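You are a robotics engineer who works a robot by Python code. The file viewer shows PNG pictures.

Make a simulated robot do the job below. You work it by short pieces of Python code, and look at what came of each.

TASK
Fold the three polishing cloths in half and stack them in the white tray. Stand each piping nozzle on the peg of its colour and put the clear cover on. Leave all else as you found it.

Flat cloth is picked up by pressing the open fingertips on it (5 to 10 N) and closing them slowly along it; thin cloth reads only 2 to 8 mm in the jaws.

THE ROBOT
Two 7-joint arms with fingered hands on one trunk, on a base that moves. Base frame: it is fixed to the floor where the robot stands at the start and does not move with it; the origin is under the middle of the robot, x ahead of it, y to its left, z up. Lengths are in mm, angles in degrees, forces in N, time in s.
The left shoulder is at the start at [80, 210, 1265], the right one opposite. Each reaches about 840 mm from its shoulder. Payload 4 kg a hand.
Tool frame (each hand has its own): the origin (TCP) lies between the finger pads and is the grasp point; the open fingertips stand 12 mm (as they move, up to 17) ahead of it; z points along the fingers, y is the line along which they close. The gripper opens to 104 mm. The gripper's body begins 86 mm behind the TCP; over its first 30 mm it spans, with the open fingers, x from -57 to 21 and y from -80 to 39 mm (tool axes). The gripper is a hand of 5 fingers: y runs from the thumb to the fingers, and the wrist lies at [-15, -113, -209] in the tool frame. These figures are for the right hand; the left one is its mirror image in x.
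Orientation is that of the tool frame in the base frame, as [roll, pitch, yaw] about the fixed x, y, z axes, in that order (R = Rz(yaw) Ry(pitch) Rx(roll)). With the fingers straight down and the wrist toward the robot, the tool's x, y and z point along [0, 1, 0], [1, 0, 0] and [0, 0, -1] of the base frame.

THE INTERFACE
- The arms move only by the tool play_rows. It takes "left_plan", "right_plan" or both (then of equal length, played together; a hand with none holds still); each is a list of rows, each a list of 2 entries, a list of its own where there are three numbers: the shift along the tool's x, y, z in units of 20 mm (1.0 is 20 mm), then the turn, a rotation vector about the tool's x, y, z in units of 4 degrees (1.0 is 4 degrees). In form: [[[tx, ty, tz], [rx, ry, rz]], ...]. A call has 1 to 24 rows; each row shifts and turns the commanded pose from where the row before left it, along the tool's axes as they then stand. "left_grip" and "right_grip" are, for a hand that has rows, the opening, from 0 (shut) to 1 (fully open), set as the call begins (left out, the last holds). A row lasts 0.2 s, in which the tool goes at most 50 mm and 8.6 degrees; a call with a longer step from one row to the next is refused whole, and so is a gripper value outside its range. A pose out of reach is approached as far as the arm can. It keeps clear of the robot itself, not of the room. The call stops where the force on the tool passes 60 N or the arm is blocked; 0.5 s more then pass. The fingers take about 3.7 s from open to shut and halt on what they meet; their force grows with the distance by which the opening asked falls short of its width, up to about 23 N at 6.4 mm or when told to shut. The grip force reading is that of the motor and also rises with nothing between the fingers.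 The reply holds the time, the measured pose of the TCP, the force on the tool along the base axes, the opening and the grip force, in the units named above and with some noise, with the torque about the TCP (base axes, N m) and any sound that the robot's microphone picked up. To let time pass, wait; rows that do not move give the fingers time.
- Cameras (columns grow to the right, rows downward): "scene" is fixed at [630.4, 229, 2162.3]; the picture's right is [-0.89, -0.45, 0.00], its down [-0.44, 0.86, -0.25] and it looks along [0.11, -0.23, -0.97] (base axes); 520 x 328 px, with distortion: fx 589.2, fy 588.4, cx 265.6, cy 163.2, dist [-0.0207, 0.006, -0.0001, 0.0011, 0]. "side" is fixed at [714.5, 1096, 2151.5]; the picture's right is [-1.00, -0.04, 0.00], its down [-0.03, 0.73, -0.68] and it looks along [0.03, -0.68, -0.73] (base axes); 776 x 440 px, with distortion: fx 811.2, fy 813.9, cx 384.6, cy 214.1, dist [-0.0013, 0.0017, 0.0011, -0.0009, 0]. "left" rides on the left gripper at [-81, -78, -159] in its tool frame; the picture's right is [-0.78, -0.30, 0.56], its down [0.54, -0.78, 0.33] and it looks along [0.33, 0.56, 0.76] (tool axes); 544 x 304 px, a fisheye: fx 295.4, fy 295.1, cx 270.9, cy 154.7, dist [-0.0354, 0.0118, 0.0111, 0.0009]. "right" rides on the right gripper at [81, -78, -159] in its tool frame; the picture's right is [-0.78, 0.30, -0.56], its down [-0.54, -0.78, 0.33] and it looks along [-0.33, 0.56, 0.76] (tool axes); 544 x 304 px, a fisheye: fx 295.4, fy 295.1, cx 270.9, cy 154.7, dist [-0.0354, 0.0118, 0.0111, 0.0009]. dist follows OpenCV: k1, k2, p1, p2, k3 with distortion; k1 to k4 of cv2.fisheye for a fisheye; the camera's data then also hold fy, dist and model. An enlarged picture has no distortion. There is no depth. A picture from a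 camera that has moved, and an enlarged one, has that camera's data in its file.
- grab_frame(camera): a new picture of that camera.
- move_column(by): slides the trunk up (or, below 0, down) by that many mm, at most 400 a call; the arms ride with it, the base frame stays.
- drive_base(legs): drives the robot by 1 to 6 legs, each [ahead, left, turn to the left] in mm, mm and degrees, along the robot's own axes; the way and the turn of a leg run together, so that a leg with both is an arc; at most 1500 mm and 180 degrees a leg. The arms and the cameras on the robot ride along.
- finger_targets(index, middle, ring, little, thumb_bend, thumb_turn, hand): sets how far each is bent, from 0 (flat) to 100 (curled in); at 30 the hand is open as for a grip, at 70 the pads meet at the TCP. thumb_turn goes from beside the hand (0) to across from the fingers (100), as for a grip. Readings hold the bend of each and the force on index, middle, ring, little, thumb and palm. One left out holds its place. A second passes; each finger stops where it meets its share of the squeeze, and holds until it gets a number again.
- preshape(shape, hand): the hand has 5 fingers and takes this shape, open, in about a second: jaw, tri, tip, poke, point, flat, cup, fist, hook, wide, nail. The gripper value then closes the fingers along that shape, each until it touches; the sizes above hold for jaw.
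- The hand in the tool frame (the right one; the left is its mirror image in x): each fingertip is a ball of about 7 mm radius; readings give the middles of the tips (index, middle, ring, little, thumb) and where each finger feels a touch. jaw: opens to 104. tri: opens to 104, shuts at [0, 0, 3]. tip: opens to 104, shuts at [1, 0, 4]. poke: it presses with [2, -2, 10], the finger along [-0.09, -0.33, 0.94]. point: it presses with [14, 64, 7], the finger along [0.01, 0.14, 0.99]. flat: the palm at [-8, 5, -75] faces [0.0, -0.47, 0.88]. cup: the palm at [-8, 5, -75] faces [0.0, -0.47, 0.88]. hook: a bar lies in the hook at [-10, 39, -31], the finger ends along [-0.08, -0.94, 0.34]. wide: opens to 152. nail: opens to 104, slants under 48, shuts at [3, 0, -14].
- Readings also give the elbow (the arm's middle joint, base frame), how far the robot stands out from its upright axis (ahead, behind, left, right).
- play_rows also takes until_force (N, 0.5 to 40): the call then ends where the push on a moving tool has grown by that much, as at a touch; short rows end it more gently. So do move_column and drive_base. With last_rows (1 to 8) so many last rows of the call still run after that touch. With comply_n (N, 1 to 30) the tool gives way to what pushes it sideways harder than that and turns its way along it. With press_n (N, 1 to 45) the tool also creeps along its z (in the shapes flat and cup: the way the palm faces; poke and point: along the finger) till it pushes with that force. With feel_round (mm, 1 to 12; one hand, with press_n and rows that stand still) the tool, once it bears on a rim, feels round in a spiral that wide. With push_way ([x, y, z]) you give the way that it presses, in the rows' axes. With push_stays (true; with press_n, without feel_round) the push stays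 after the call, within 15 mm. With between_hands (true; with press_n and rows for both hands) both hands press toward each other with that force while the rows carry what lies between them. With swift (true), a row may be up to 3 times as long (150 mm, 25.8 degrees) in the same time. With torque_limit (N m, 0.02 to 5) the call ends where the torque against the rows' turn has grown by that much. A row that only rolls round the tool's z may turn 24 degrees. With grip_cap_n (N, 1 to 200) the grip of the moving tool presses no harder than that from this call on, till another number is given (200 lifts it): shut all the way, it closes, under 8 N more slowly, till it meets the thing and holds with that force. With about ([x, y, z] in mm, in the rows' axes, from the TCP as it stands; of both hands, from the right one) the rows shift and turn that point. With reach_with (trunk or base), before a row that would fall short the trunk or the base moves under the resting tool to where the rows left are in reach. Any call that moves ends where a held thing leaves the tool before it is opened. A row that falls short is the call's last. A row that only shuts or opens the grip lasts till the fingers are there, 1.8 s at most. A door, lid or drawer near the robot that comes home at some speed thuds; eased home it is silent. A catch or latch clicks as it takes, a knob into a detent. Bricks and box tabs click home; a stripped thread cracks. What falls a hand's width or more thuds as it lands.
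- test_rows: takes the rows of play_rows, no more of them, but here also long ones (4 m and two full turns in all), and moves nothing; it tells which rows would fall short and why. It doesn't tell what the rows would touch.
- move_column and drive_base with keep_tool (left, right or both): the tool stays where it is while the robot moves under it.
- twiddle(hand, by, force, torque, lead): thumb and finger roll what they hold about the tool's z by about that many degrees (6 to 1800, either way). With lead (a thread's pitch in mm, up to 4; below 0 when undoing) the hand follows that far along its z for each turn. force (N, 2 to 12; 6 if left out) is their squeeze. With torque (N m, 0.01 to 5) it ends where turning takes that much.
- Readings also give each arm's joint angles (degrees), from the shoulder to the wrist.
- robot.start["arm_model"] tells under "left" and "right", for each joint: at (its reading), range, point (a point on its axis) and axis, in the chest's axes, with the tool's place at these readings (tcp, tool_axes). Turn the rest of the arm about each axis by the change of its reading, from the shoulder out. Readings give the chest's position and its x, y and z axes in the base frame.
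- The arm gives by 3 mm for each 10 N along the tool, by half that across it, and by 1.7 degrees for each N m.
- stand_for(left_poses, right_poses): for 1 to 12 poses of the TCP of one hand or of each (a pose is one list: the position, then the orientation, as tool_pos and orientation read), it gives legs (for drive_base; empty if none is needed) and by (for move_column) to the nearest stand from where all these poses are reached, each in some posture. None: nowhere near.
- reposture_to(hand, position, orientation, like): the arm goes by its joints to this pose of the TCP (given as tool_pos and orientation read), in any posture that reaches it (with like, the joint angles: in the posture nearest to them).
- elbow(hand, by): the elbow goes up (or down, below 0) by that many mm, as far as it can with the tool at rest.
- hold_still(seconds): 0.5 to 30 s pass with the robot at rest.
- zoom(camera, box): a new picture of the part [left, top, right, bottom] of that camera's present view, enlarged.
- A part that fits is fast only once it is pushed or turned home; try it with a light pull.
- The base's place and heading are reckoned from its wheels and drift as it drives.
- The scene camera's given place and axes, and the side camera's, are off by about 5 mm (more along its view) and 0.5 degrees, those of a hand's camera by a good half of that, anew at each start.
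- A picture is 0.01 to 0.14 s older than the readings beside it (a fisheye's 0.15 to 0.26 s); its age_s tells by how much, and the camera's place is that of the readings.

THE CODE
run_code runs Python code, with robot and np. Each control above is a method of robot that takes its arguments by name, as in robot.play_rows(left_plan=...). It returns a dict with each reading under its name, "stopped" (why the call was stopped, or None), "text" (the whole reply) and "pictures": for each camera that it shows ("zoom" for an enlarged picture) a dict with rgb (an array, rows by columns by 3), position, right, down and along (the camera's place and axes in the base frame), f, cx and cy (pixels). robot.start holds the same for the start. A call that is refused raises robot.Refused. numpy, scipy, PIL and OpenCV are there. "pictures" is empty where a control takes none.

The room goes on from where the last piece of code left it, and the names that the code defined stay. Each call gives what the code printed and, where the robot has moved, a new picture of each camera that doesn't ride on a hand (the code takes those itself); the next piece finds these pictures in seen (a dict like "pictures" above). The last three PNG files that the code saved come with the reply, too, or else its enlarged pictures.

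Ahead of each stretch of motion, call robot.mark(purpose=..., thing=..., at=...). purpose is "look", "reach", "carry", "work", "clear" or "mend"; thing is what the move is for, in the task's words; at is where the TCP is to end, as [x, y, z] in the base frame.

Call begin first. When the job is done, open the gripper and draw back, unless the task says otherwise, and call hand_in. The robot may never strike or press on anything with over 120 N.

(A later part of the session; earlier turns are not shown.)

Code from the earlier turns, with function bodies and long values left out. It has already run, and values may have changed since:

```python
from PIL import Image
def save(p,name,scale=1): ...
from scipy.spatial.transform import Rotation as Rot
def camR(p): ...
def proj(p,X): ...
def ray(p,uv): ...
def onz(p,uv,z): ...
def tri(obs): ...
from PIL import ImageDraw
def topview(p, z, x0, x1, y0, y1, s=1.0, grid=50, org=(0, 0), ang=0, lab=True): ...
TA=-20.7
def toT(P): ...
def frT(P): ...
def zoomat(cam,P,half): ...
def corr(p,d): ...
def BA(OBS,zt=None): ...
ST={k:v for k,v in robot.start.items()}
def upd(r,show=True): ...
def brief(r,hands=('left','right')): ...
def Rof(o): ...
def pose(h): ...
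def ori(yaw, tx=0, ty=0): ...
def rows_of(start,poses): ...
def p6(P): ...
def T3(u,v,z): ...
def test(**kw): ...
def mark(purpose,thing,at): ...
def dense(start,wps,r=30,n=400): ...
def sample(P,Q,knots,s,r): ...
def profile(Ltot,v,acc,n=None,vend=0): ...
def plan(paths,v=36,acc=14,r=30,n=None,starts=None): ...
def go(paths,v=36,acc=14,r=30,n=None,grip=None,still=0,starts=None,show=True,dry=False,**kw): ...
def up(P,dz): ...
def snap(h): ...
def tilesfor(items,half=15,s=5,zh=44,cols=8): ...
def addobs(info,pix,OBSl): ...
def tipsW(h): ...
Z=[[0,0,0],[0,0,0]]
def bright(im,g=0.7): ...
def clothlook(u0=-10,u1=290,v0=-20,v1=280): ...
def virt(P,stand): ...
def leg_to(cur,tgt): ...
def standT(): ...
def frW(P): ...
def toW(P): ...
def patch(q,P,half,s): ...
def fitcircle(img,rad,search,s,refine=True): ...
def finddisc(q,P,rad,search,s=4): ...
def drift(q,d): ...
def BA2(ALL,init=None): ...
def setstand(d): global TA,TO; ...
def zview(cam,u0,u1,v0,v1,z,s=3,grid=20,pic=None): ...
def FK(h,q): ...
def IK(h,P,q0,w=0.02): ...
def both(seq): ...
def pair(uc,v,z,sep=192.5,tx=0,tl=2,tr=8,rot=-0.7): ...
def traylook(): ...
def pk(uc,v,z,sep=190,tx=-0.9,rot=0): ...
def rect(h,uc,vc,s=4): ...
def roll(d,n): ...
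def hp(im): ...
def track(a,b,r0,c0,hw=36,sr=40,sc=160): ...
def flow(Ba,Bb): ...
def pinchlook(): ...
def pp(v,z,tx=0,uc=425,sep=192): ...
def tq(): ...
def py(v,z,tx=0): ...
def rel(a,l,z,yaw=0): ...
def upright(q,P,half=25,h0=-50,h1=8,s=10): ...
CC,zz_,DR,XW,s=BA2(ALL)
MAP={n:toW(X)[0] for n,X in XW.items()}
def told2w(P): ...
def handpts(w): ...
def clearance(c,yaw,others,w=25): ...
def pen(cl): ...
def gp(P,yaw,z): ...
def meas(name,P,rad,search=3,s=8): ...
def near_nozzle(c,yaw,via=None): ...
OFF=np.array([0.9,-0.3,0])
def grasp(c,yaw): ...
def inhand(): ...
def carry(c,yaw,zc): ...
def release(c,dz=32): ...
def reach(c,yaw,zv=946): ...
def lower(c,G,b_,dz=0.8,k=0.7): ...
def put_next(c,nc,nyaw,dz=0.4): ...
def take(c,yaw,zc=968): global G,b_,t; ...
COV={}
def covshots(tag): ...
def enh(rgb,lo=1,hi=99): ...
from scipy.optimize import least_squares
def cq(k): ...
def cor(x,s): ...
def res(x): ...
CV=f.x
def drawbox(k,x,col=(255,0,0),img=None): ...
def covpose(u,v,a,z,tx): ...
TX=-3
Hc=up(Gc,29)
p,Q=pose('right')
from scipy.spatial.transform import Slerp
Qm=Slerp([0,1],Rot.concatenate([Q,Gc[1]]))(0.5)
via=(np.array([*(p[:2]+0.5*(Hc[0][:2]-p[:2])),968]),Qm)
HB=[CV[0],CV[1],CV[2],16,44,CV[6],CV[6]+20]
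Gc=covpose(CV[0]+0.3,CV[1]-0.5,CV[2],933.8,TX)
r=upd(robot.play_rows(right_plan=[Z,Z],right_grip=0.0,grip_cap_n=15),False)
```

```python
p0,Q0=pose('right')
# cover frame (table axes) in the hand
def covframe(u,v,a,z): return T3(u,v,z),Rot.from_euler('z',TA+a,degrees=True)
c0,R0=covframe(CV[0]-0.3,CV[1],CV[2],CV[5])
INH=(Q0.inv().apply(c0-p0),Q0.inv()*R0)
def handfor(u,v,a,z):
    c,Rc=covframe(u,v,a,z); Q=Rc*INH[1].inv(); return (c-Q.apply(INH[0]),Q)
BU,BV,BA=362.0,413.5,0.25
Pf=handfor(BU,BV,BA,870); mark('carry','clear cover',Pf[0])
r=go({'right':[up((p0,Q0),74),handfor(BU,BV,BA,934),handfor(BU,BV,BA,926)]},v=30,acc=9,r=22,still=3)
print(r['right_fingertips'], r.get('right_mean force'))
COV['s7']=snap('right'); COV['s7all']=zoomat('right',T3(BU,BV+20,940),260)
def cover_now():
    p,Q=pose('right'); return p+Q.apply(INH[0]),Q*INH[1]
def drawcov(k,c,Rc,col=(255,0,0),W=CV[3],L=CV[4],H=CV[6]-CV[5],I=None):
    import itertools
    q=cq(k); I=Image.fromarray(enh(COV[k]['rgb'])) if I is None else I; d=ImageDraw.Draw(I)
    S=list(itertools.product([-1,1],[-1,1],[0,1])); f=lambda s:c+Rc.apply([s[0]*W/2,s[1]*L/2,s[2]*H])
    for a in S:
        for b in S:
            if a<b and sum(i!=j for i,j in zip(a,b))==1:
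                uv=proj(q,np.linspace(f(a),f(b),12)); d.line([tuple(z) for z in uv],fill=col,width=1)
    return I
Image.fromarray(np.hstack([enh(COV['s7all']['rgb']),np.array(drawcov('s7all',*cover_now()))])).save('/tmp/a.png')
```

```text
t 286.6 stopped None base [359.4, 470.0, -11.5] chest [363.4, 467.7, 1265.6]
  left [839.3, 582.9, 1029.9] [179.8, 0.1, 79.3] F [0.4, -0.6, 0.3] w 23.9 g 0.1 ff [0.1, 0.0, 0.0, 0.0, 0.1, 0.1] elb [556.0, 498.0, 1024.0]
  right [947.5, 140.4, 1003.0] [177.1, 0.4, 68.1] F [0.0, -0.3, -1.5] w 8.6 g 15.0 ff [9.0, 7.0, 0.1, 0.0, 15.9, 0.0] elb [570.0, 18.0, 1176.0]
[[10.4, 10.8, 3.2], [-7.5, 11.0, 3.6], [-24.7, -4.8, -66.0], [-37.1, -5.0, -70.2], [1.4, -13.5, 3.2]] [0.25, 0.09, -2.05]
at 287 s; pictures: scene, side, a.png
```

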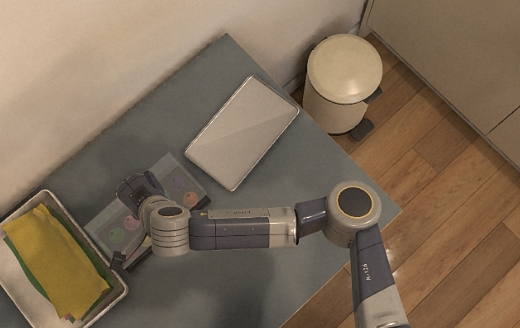

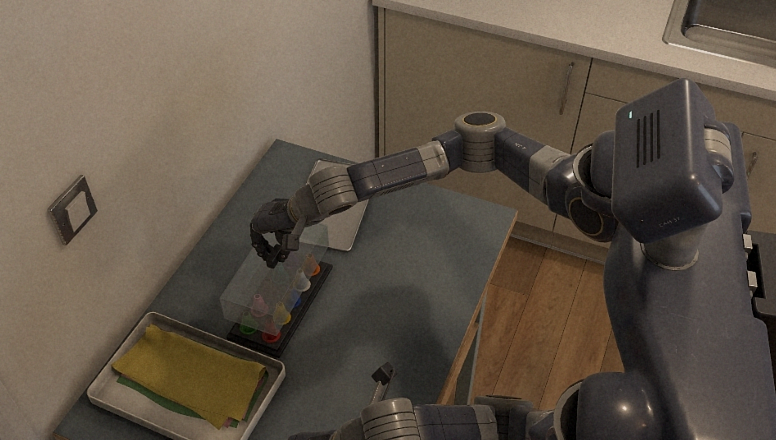

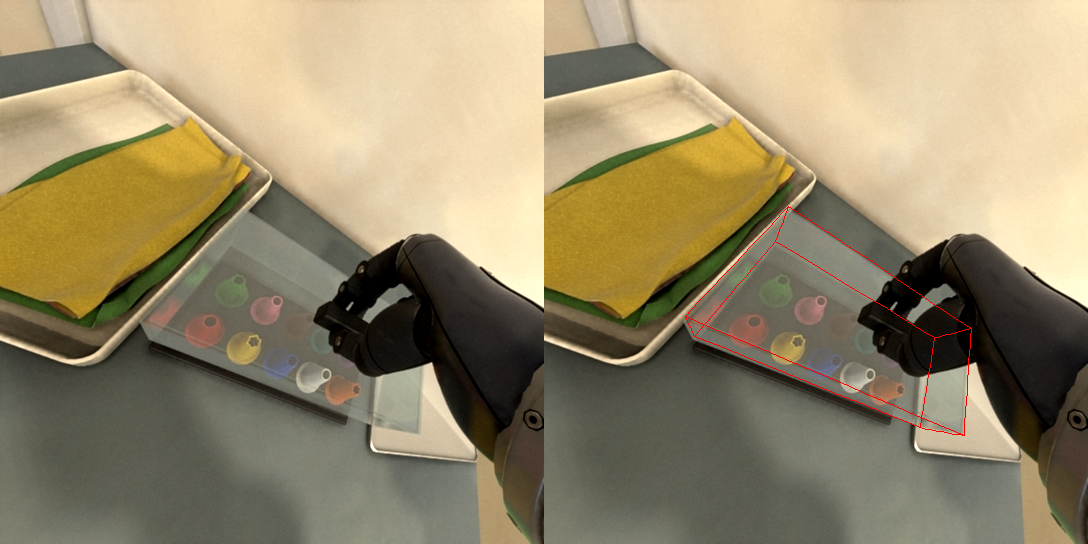

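```python
def cpt(c,Rc,s): return c+Rc.apply([s[0]*CV[3]/2,s[1]*CV[4]/2,s[2]*(CV[6]-CV[5])])
c,Rc=cover_now(); base=snap('right'); qb=corr(base,CC['right'])
for s in [(-1,1,0),(-1,1,1),(1,1,0),(1,1,1),(-1,-1,0),(-1,-1,1)]: print(s,proj(qb,cpt(c,Rc,s))[0].round())
def zbox(box): return robot.zoom(camera='right',box=[int(b) for b in box])['pictures']['zoom']
COV['s7a']=zoomat('right',cpt(c,Rc,(-1,1,0.5)),40); COV['s7b']=zoomat('right',cpt(c,Rc,(1,1,0.5)),45)
COV['s7c']=zbox([280,204,480,304])
ims=[]
for k in ['s7a','s7b','s7c']:
    I=Image.fromarray(enh(COV[k]['rgb'],2,98)); d=ImageDraw.Draw(I); q=cq(k)
    for s in [(-1,1,0),(-1,1,1),(1,1,0),(1,1,1),(-1,-1,0),(-1,-1,1)]:
        x,y=proj(q,cpt(c,Rc,s))[0]; d.ellipse([x-3,y-3,x+3,y+3],outline=(255,0,0))
        if 0<x<544 and 0<y<544: print(k,s,round(x),round(y))
    ims.append(I)
for I,n in zip(ims,'abc'): I.resize((I.width*2,I.height*2),Image.LANCZOS).save(f'/tmp/{n}.png')
```

```text
(-1, 1, 0) [ 62. 217.]
(-1, 1, 1) [ 54. 196.]
(1, 1, 0) [129. 113.]
(1, 1, 1) [145.  71.]
(-1, -1, 0) [300. 328.]
(-1, -1, 1) [348. 331.]
s7a (-1, 1, 0) 303 304
s7a (-1, 1, 1) 262 218
s7b (1, 1, 0) 259 388
s7b (1, 1, 1) 333 188
s7c (-1, -1, 0) 47 407
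s7c (-1, -1, 1) 159 427
at 287 s; pictures: a.png, b.png, c.png
```

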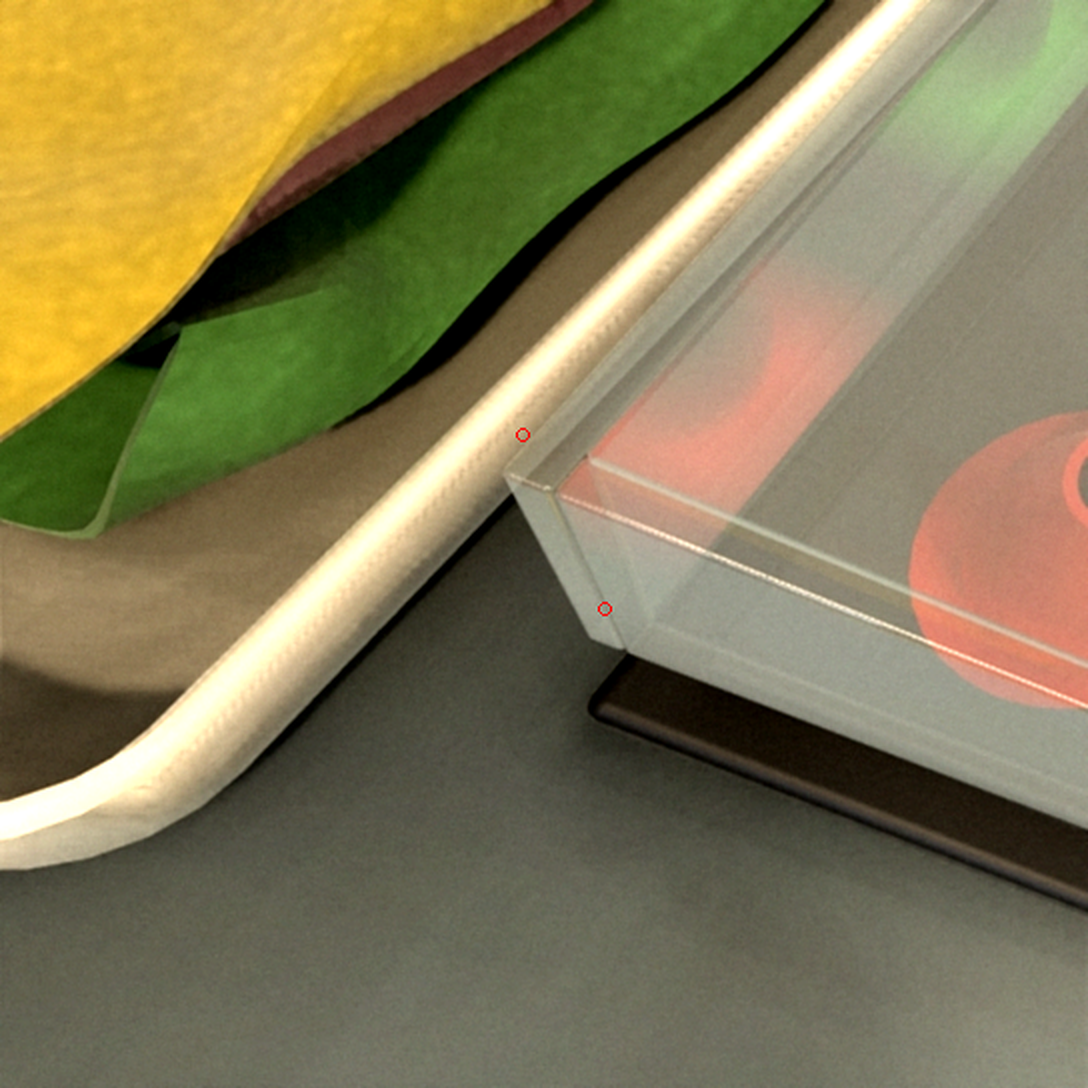

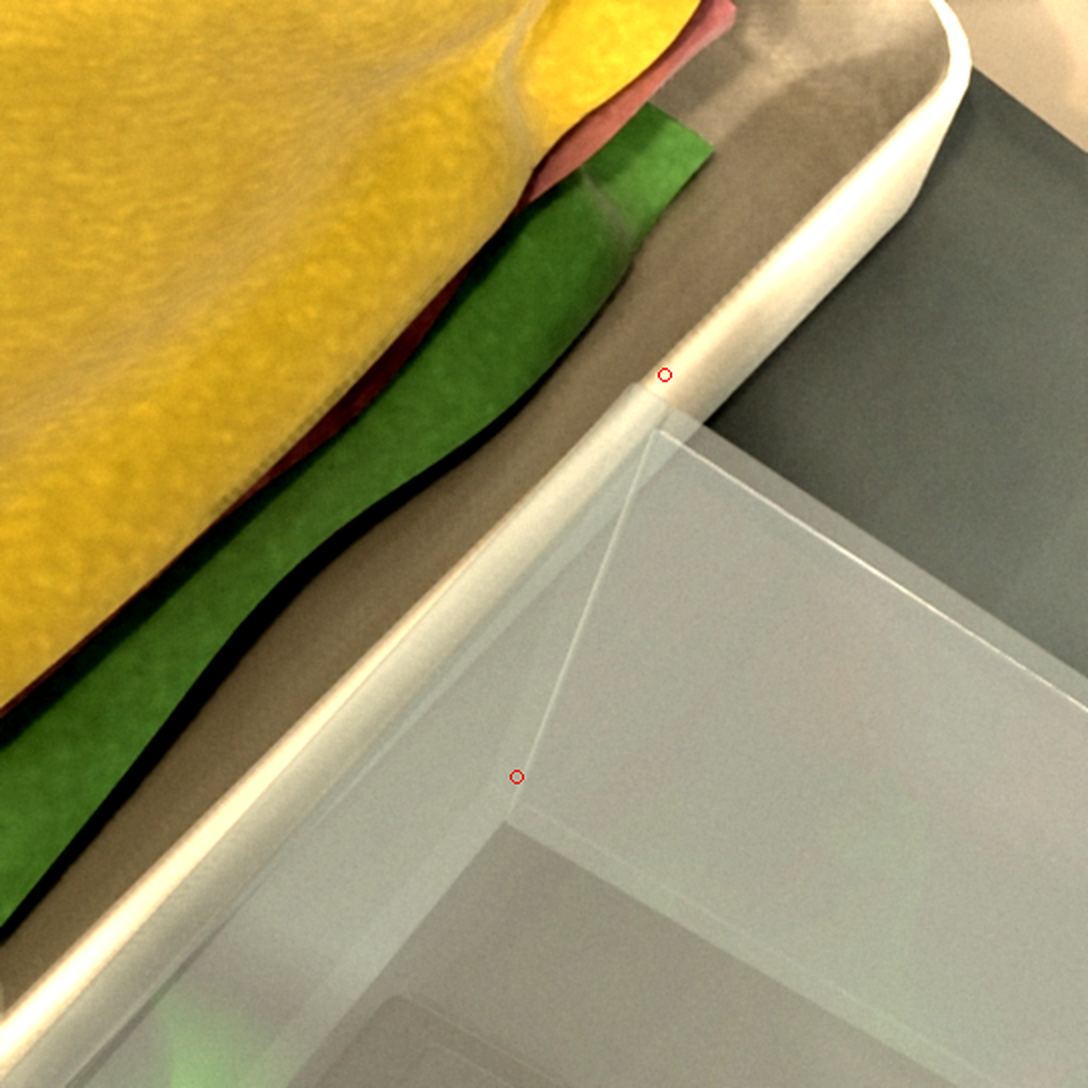

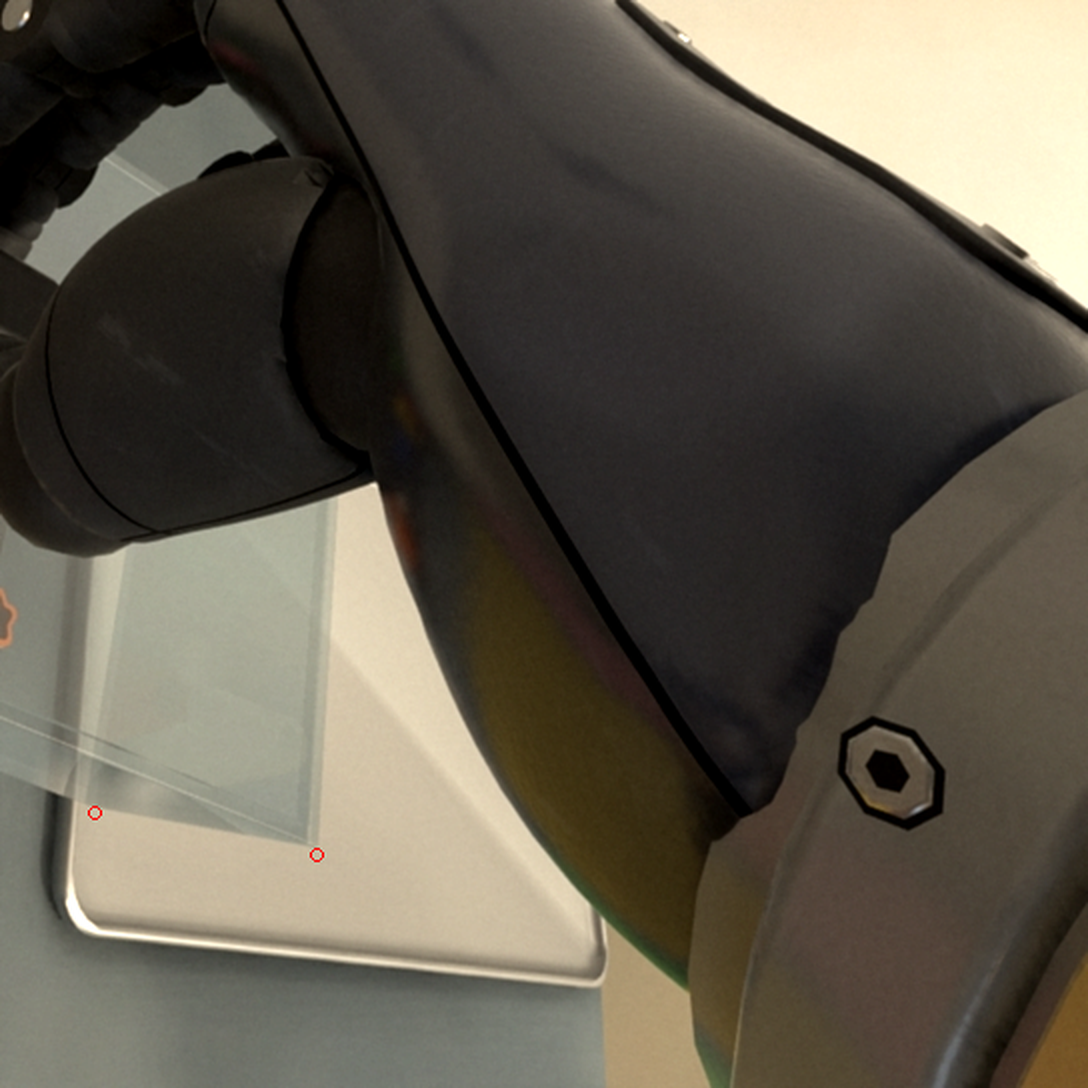

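```python
try:
    COV['s7d']=zbox([274,264,374,364]); print('ok')
except Exception as e:
    print(e); COV['s7d']=zbox([260,264,390,304])
I=Image.fromarray(enh(COV['s7d']['rgb'],2,98)); I.resize((1088,1088),Image.LANCZOS).save('/tmp/a.png')
Hh=CV[6]-CV[5]; Wd=CV[3]/2; Ln=CV[4]/2
ob=[('s7a',(252.5,237.5),(-Wd,Ln,Hh)),('s7a',(295,318.5),(-Wd,Ln,0)),('s7b',(318,190.5),(Wd,Ln,Hh)),('s7b',(252.5,411),(Wd-2.7,Ln-3,0)),('s7c',(158,423.5),(-Wd,-Ln,Hh))]
def fitcov(ob,c,Rc,wh=0.3):
    hp=np.array([0,0,Hh+11])
    def mk(x):
        R2=Rc*Rot.from_rotvec(np.radians(x[3:])); return c+Rc.apply(hp+x[:3])-R2.apply(hp),R2
    def res(x):
        c2,R2=mk(x); out=[]
        for k,uv,P in ob:
            q=cq(k); d=ray(q,uv)[0]; X=c2+R2.apply(P)-q['position']; out+=list(X-d*(X@d))
        return np.array(out+list(wh*x[:3]))
    f=least_squares(res,np.zeros(6)); print('shift at handle',f.x[:3].round(2),'rot',f.x[3:].round(2),np.round(np.linalg.norm(f.fun[:-3].reshape(-1,3),axis=1),2))
    return mk(f.x)
c2,R2=fitcov(ob,c,Rc)
print(toT(c2),(Rot.from_euler('z',-TA,degrees=True)*R2).as_euler('xyz',degrees=True))
print(toT(onz(cq('s7a'),(295,356),870)[0]))
```

```text
364 is not a number from 0 to 304
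shift at handle [-0.7   0.   -0.25] rot [ 0.34 -0.14  0.93] [0.04 0.11 0.1  0.04 0.09]
[[361.47 412.41 925.81]] [-0.06  0.06  1.46]
[[304.28 530.27 870.  ]]
at 287 s; pictures: a.png
```

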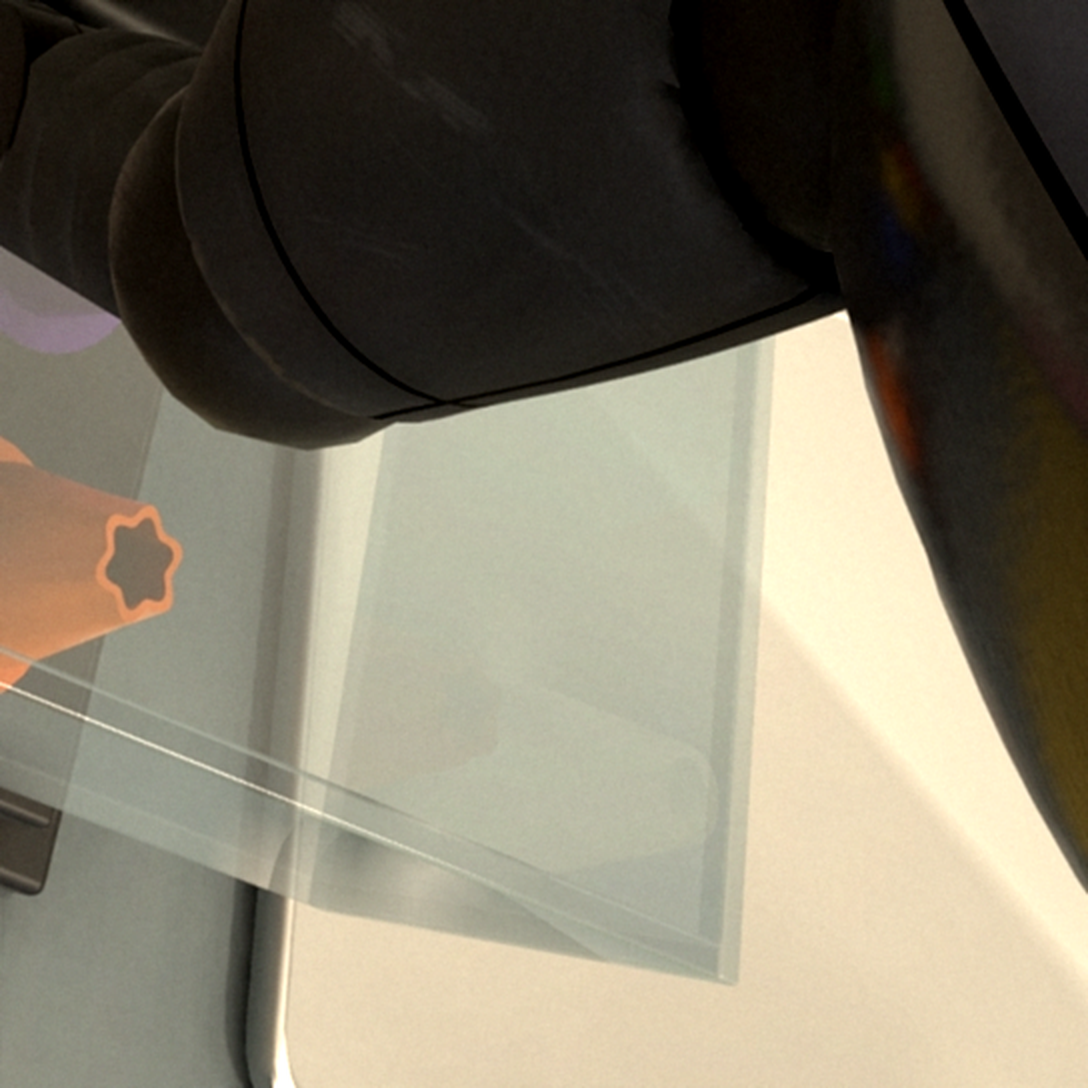

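```python
ob2=ob[:4]+[('s7d',(369,492),(-Wd,-Ln,Hh)),('s7d',(164,455),(-Wd,-Ln,0))]
c2,R2=fitcov(ob2,c,Rc)
print(toT(c2),(Rot.from_euler('z',-TA,degrees=True)*R2).as_euler('xyz',degrees=True))
print('platform FR',toT(onz(cq('s7d'),(26,412),875.5)[0]),'base FR',toT(onz(cq('s7d'),(21.5,448),862)[0]))
# discs through the cover
for cn in ['red','green','pink','yellow','blue','white','orange']:
    P=T3(*(MAP['p_'+cn]+OFF)[:2],876.3)
    uv=proj(qb,P)[0]
    if uv[1]>290: continue
    pic=zoomat('right',P,30); X,rr,ii=finddisc(corr(pic,CC['right']),P,17.1,3,s=5); print(cn,toT(X)[0][:2]-(MAP['p_'+cn]+OFF)[:2],rr)
COV['s7e']=zoomat('right',T3(BU+49,BV+111,875.5),25)
I=Image.fromarray(enh(COV['s7e']['rgb'],2,98)); d=ImageDraw.Draw(I); q=cq('s7e')
def bpt(a,b,z):
    an=np.radians(BA); return T3(BU+np.cos(an)*a-np.sin(an)*b,BV+np.sin(an)*a+np.cos(an)*b,z)
for P in [bpt(49.1,111.3,875.5),bpt(55,117.3,870)]:
    x,y=proj(q,P)[0]; d.ellipse([x-3,y-3,x+3,y+3],outline=(255,0,0))
I.resize((1088,1088),Image.LANCZOS).save('/tmp/a.png')
```

```text
shift at handle [-0.66  0.04 -0.03] rot [ 0.26 -0.09  0.93] [0.05 0.05 0.07 0.07 0.11 0.11]
[[361.45 412.34 926.03]] [-0.14  0.11  1.47]
platform FR [[313.81 302.02 875.5 ]] base FR [[306.82 291.43 862.  ]]
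red [ 0.35 -0.07] 17.442
green [ 0.3 -0.2] 17.442
pink [0.19 0.08] 17.442
yellow [0.28 0.11] 17.442
blue [0.28 0.11] 17.442
white [0.24 0.21] 17.442
at 287 s; pictures: a.png
```

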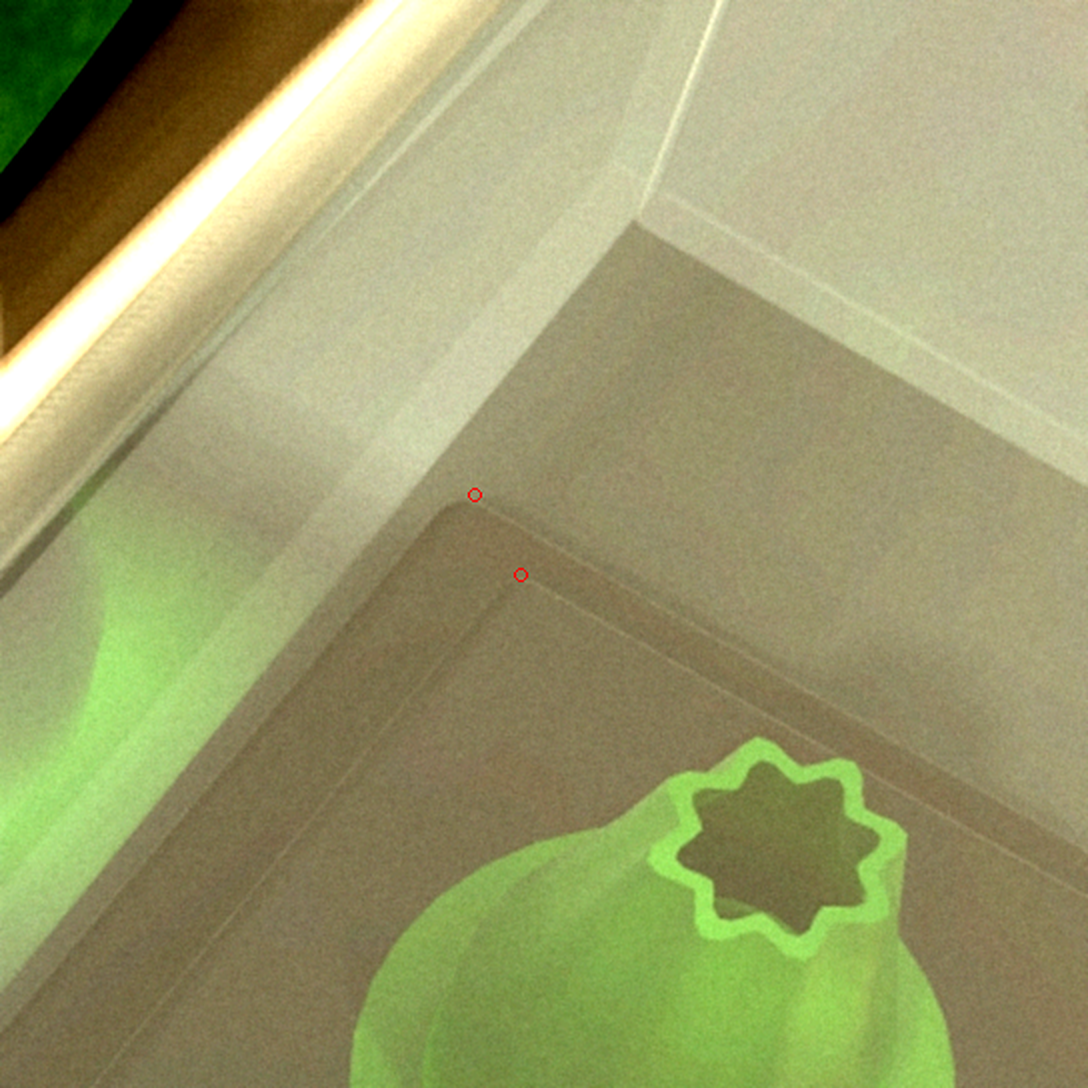

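```python
BU,BV=362.15,413.6
p,Q=pose('right'); INH=(Q.inv().apply(c2-p),Q.inv()*R2)
T1=handfor(BU,BV,BA,905); T2=handfor(BU,BV,BA,881)
r=go({'right':[T1,T2]},v=14,acc=6,r=8,still=3)
print(r['right_fingertips'], r.get('right_mean force'))
c,Rc=cover_now(); print(toT(c),(Rot.from_euler('z',-TA,degrees=True)*Rc).as_euler('xyz',degrees=True))
def rimshots(tag):
    c,Rc=cover_now()
    COV[tag+'a']=zoomat('right',cpt(c,Rc,(-1,1,0.4)),25); COV[tag+'b']=zoomat('right',cpt(c,Rc,(1,1,0.5)),36); COV[tag+'d']=zbox([260,264,390,304])
    for k,n in zip([tag+'a',tag+'b',tag+'d'],'abc'):
        I=Image.fromarray(enh(COV[k]['rgb'],2,98)).resize((1088,1088),Image.LANCZOS); d=ImageDraw.Draw(I); q=cq(k)
        for P in [(-Wd,Ln,Hh),(-Wd,Ln,0),(Wd,Ln,Hh),(Wd-2.7,Ln-3,0),(-Wd,-Ln,Hh),(-Wd,-Ln,0)]:
            x,y=proj(q,c+Rc.apply(P))[0]*2+0.5; d.ellipse([x-4,y-4,x+4,y+4],outline=(255,0,0))
            if 0<x<1088 and 0<y<1088: print(k,np.round(P),round(x),round(y))
        for P in [bpt(49.1,111.3,875.5),bpt(-49.1,111.3,875.5),bpt(-49.1,-111.3,875.5)]:
            x,y=proj(q,P)[0]*2+0.5; d.ellipse([x-4,y-4,x+4,y+4],outline=(0,0,255))
        I.save(f'/tmp/{n}.png')
rimshots('s8')
```

```text
t 288.5 stopped None base [359.4, 470.1, -11.5] chest [363.4, 467.8, 1266.7]
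  left [839.3, 582.9, 1029.9] [179.8, 0.1, 79.3] F [0.2, -0.9, 0.9] w 23.9 g 0.1 ff [0.0, 0.1, 0.1, 0.0, 0.1, 0.1] elb [555.0, 498.0, 1025.0]
  right [948.6, 141.0, 958.2] [176.9, 0.0, 67.1] F [0.7, 0.3, -2.1] w 8.6 g 14.7 ff [9.0, 6.9, 0.1, 0.1, 16.0, 0.0] elb [566.0, 25.0, 1155.0]
[[10.4, 10.8, 3.2], [-7.5, 11.0, 3.6], [-24.7, -4.8, -66.0], [-37.1, -5.0, -70.2], [1.4, -13.5, 3.2]] [0.69, 0.17, -2.01]
[[362.53 413.89 881.23]] [ 0.26 -0.1   0.47]
s8a [-54. 115.  61.] 400 402
s8a [-54. 115.   0.] 538 662
s8b [ 54. 115.  61.] 656 310
s8b [ 51. 112.   0.] 491 862
s8d [ -54. -115.   61.] 738 987
s8d [ -54. -115.    0.] 326 912
at 289 s; pictures: scene, side, a.png, b.png, c.png
```

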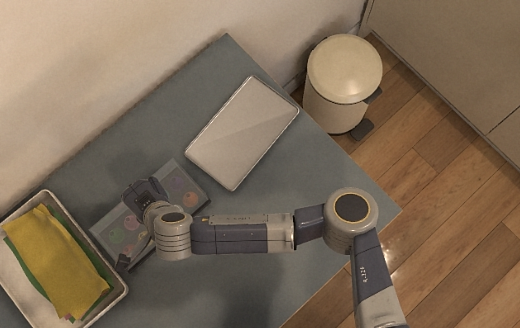

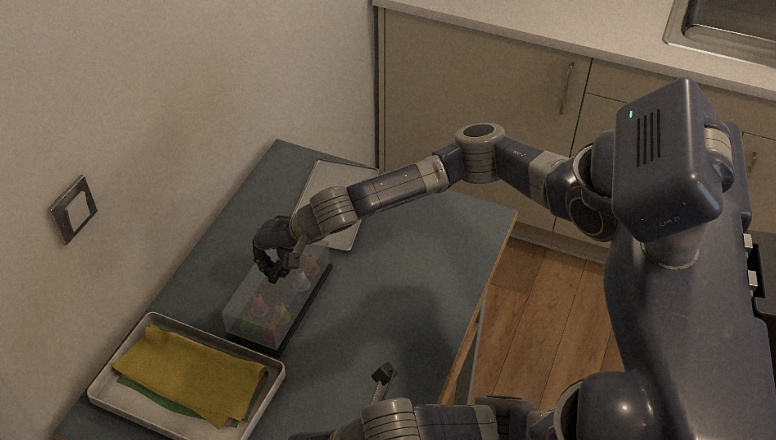

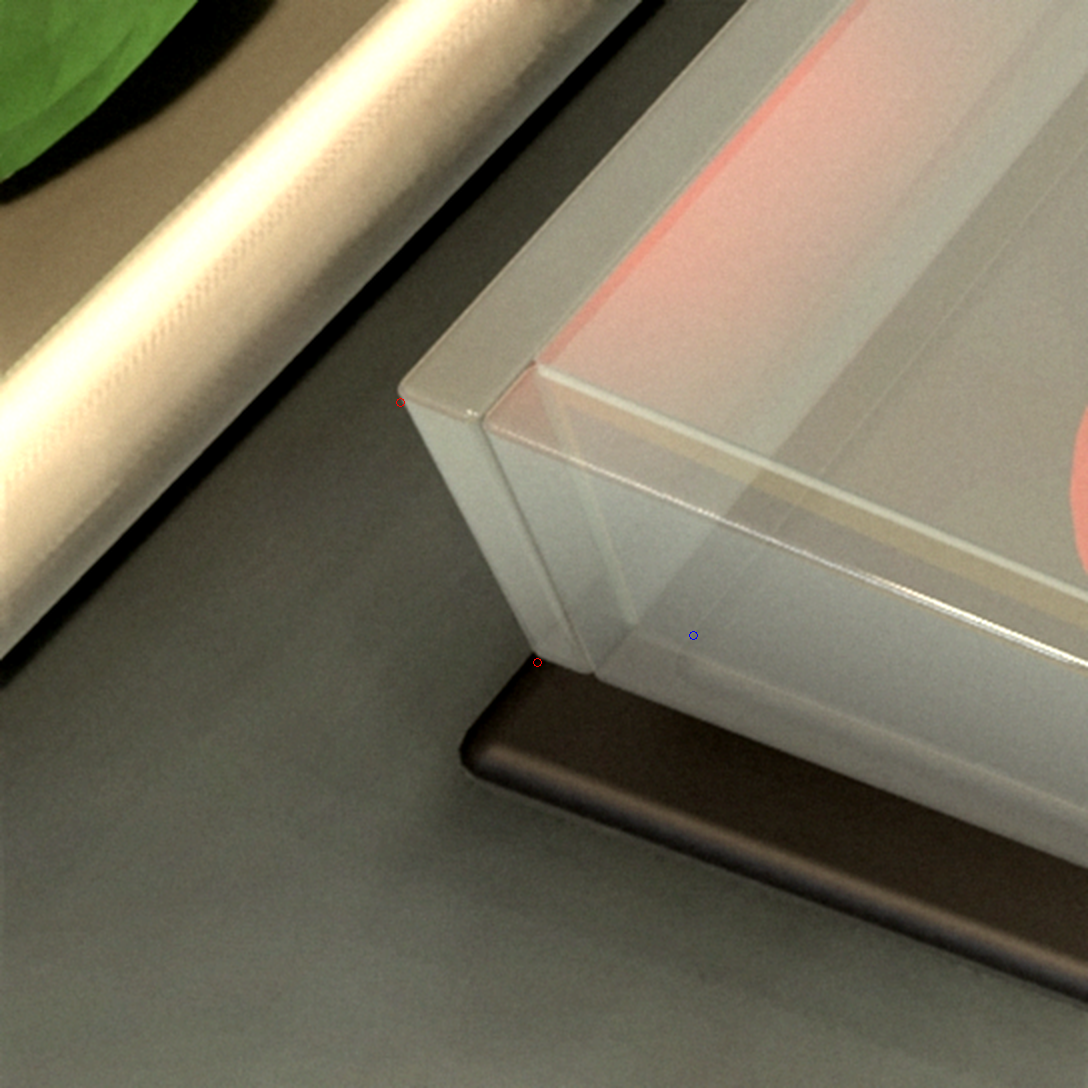

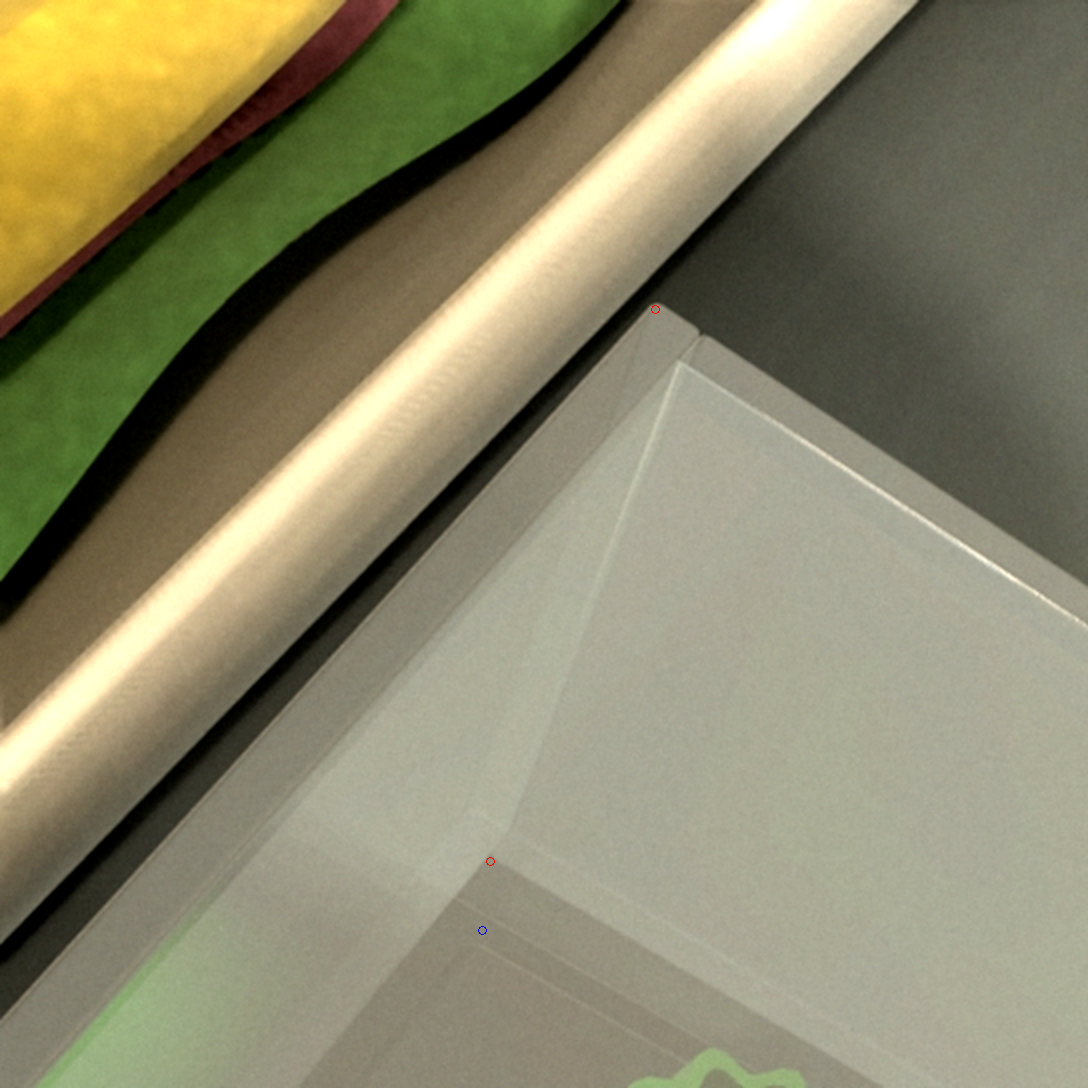

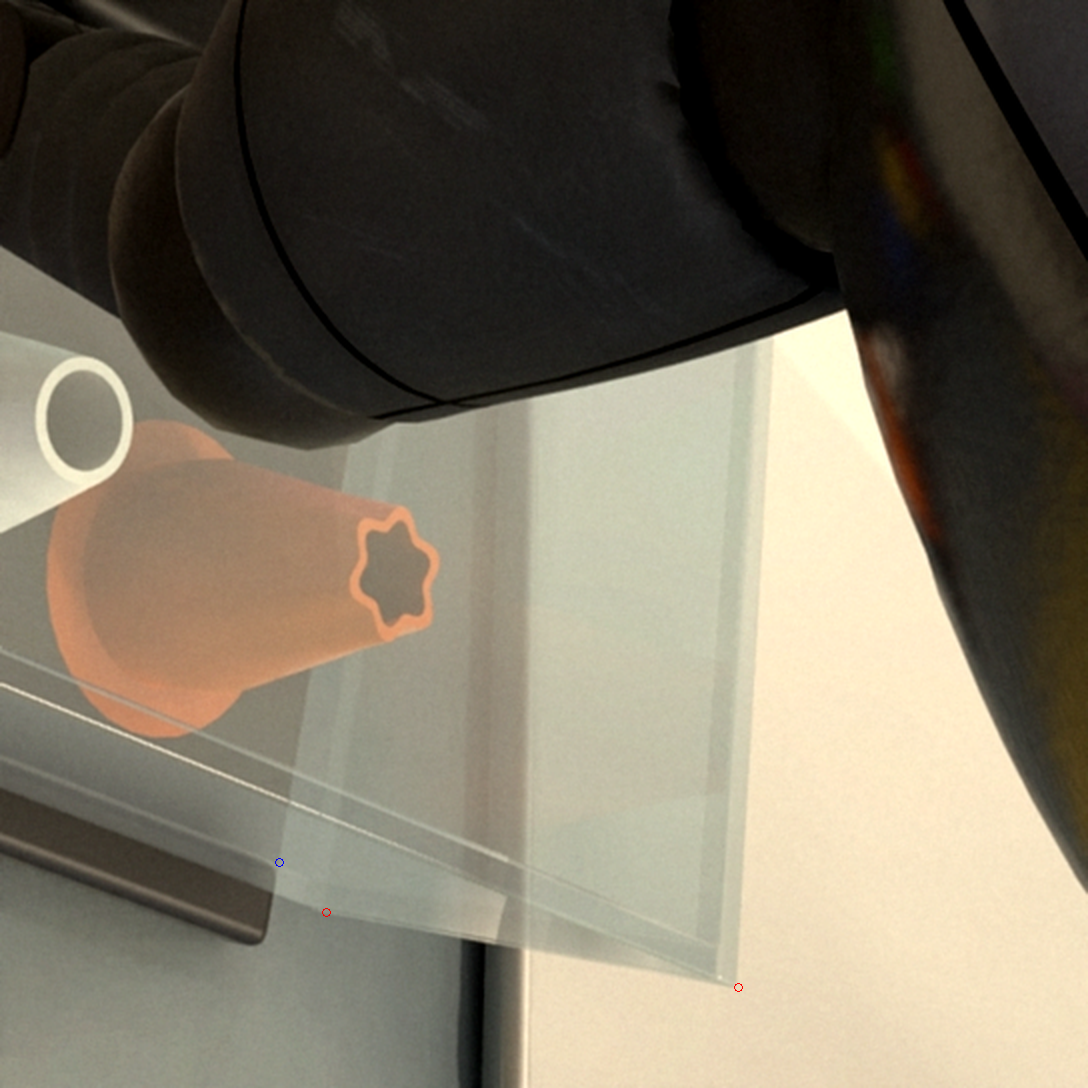

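```python
for k in ['s8a','s8b','s8d']: print(k,np.round(COV[k]['position'],2))
p,Q=pose('right'); print(p+Q.apply([81,-78,-159]))
ob3=[('s8a',((397-.5)/2,(392-.5)/2),(-Wd,Ln,Hh)),('s8a',((534-.5)/2,(654-.5)/2),(-Wd,Ln,0)),('s8b',((656-.5)/2,(301-.5)/2),(Wd,Ln,Hh)),('s8b',((491-.5)/2,(854-.5)/2),(Wd-2.7,Ln-3,0)),('s8d',(369,492),(-Wd,-Ln,Hh)),('s8d',(164,455),(-Wd,-Ln,0))]
c3,R3=fitcov(ob3,c,Rc); print(toT(c3),(Rot.from_euler('z',-TA,degrees=True)*R3).as_euler('xyz',degrees=True))
for k,uv in [('s8a',(676,660)),('s8b',(472,942)),('s8d',(278,868))]:
    print(k,toT(onz(cq(k),((uv[0]-.5)/2,(uv[1]-.5)/2),875.5)[0])[0].round(2))
print('expected',[toT(P)[0].round(2) for P in [bpt(-49.1,111.3,875.5),bpt(49.1,111.3,875.5),bpt(-49.1,-111.3,875.5)]])
qb=corr(snap('right'),CC['right']); D=[]
for cn in ['red','green','pink','yellow','blue','white']:
    P=T3(*(MAP['p_'+cn]+OFF)[:2],876.3)
    uv=proj(qb,P)[0]
    if uv[1]>295: continue
    pic=zoomat('right',P,32); X,rr,ii=finddisc(corr(pic,CC['right']),P,17.1,3,s=6); print(cn,toT(X)[0][:2]-(MAP['p_'+cn]+OFF)[:2],rr); D.append(ii)
save(np.hstack(D),'/tmp/a.png',1)
I=Image.fromarray(enh(COV['s8a']['rgb'][290:400,290:420],2,98)).resize((1040,880),Image.LANCZOS); I.save('/tmp/b.png')
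```

```text
s8a [ 900.5  249.  1113.2]
s8b [ 900.5  249.  1113.2]
s8d [ 900.5  249.  1113.2]
[ 900.45  249.27 1112.75]
shift at handle [0.21 0.24 0.41] rot [-0.   -0.03 -0.02] [0.01 0.08 0.03 0.06 0.11 0.16]
[[362.77 414.13 881.65]] [ 0.26 -0.12  0.46]
s8a [311.15 524.58 875.5 ]
s8b [409.53 525.18 875.5 ]
s8d [312.9  302.21 875.5 ]
expected [array([312.56, 524.68, 875.5 ]), array([410.76, 525.11, 875.5 ]), array([313.54, 302.09, 875.5 ])]
red [-0.5 -0.1] 17.442
green [-0.59 -0.14] 17.442
pink [-0.58  0.09] 17.442
yellow [-0.48  0.13] 17.442
blue [-0.47  0.35] 17.442
white [-0.47  0.35] 17.442
at 289 s; pictures: a.png, b.png
```

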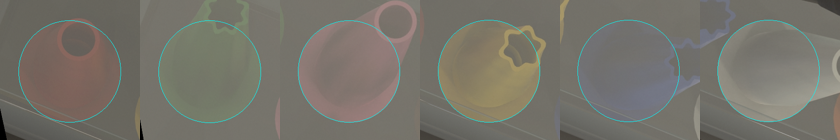

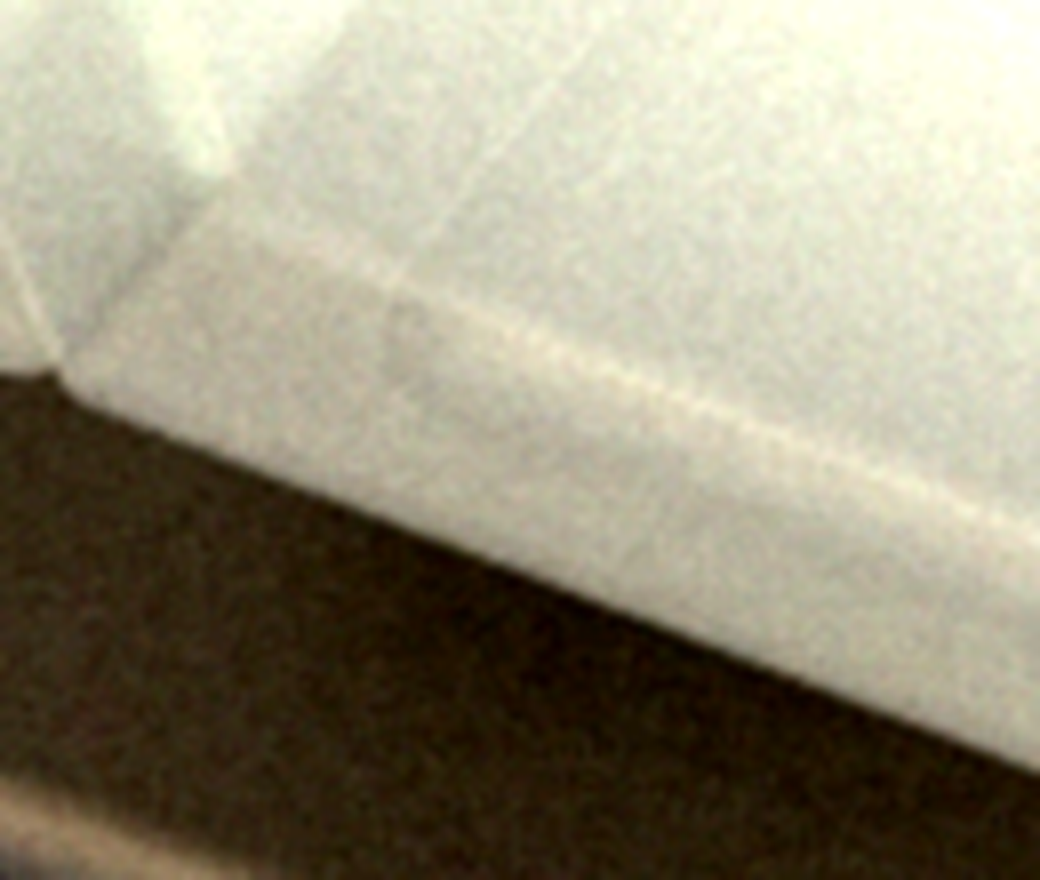

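```python
p,Q=pose('right'); dl=T3(-1.45,-0.4,0)-T3(0,0,0); Qn=Rot.from_euler('z',-0.1,degrees=True)*Q
ps=[(p+dl+[0,0,-1.5],Qn)]+[(p+dl+[0,0,-z],Qn) for z in (4,6.5,9,11,12.5,14,15.5)]
r=upd(robot.play_rows(right_plan=rows_of((p,Q),ps),until_force=6)); print(r['text'][:300])
c,Rc=cover_now(); print(toT(c),(Rot.from_euler('z',-TA,degrees=True)*Rc).as_euler('xyz',degrees=True), r['right_ft_torque'], r['right_fingertips'])
rimshots('s9')
```

```text
t 290.1 stopped stopped in row 6 (right hand): the force on the tool changed by as much as was asked; the commanded pose now lies on the row's line, as far along as the tool got base [359.4, 470.0, -11.5] chest [363.9, 467.6, 1266.6]
  left [839.8, 582.8, 1029.6] [179.8, 0.1, 79.3] F [0.4, -0.3, 0.7] w 23.9 g 0.0 ff [0.1, 0.0, 0.0, 0.1, 0.0, 0.0] elb [555.0, 498.0, 1025.0]
  right [948.6, 141.6, 951.0] [177.1, 0.0, 66.6] F [-0.4, -0.3, -3.0] w 8.8 g 15.1 ff [8.7, 7.2, 0.0, 0.1, 16.1, 0.0] elb [566.0, 27.0, 1151.0]
time_s: 290.1
left_tool_pos: [839.8, 582.8, 1029.6]
left_orientation: [179.8, 0.1, 79.3]
left_force: [0.4, -0.3, 0.7]
left_ft_torque: [0.07, 0.07, -0.22]
left_width: 23.9
left_grasp_force: 0.0
left_shape: tri
left_bend: [61.0, 60.0, 95.0, 96.0, 61.0, 100.0]
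left_finger forces: [0.1, 0.0, 0.0, 0.1, 0
[[362.05 414.47 874.04]] [ 0.26  0.1  -0.03] [0.21, -0.1, 0.09] [[10.4, 10.8, 3.2], [-7.5, 11.0, 3.6], [-24.7, -4.8, -66.0], [-37.1, -5.0, -70.2], [1.4, -13.5, 3.2]]
s9a [-54. 115.  61.] 399 399
s9a [-54. 115.   0.] 537 660
s9b [ 54. 115.  61.] 656 308
s9b [ 51. 112.   0.] 491 860
s9d [ -54. -115.   61.] 739 988
s9d [ -54. -115.    0.] 326 913
at 290 s; pictures: scene, side, a.png, b.png, c.png
```

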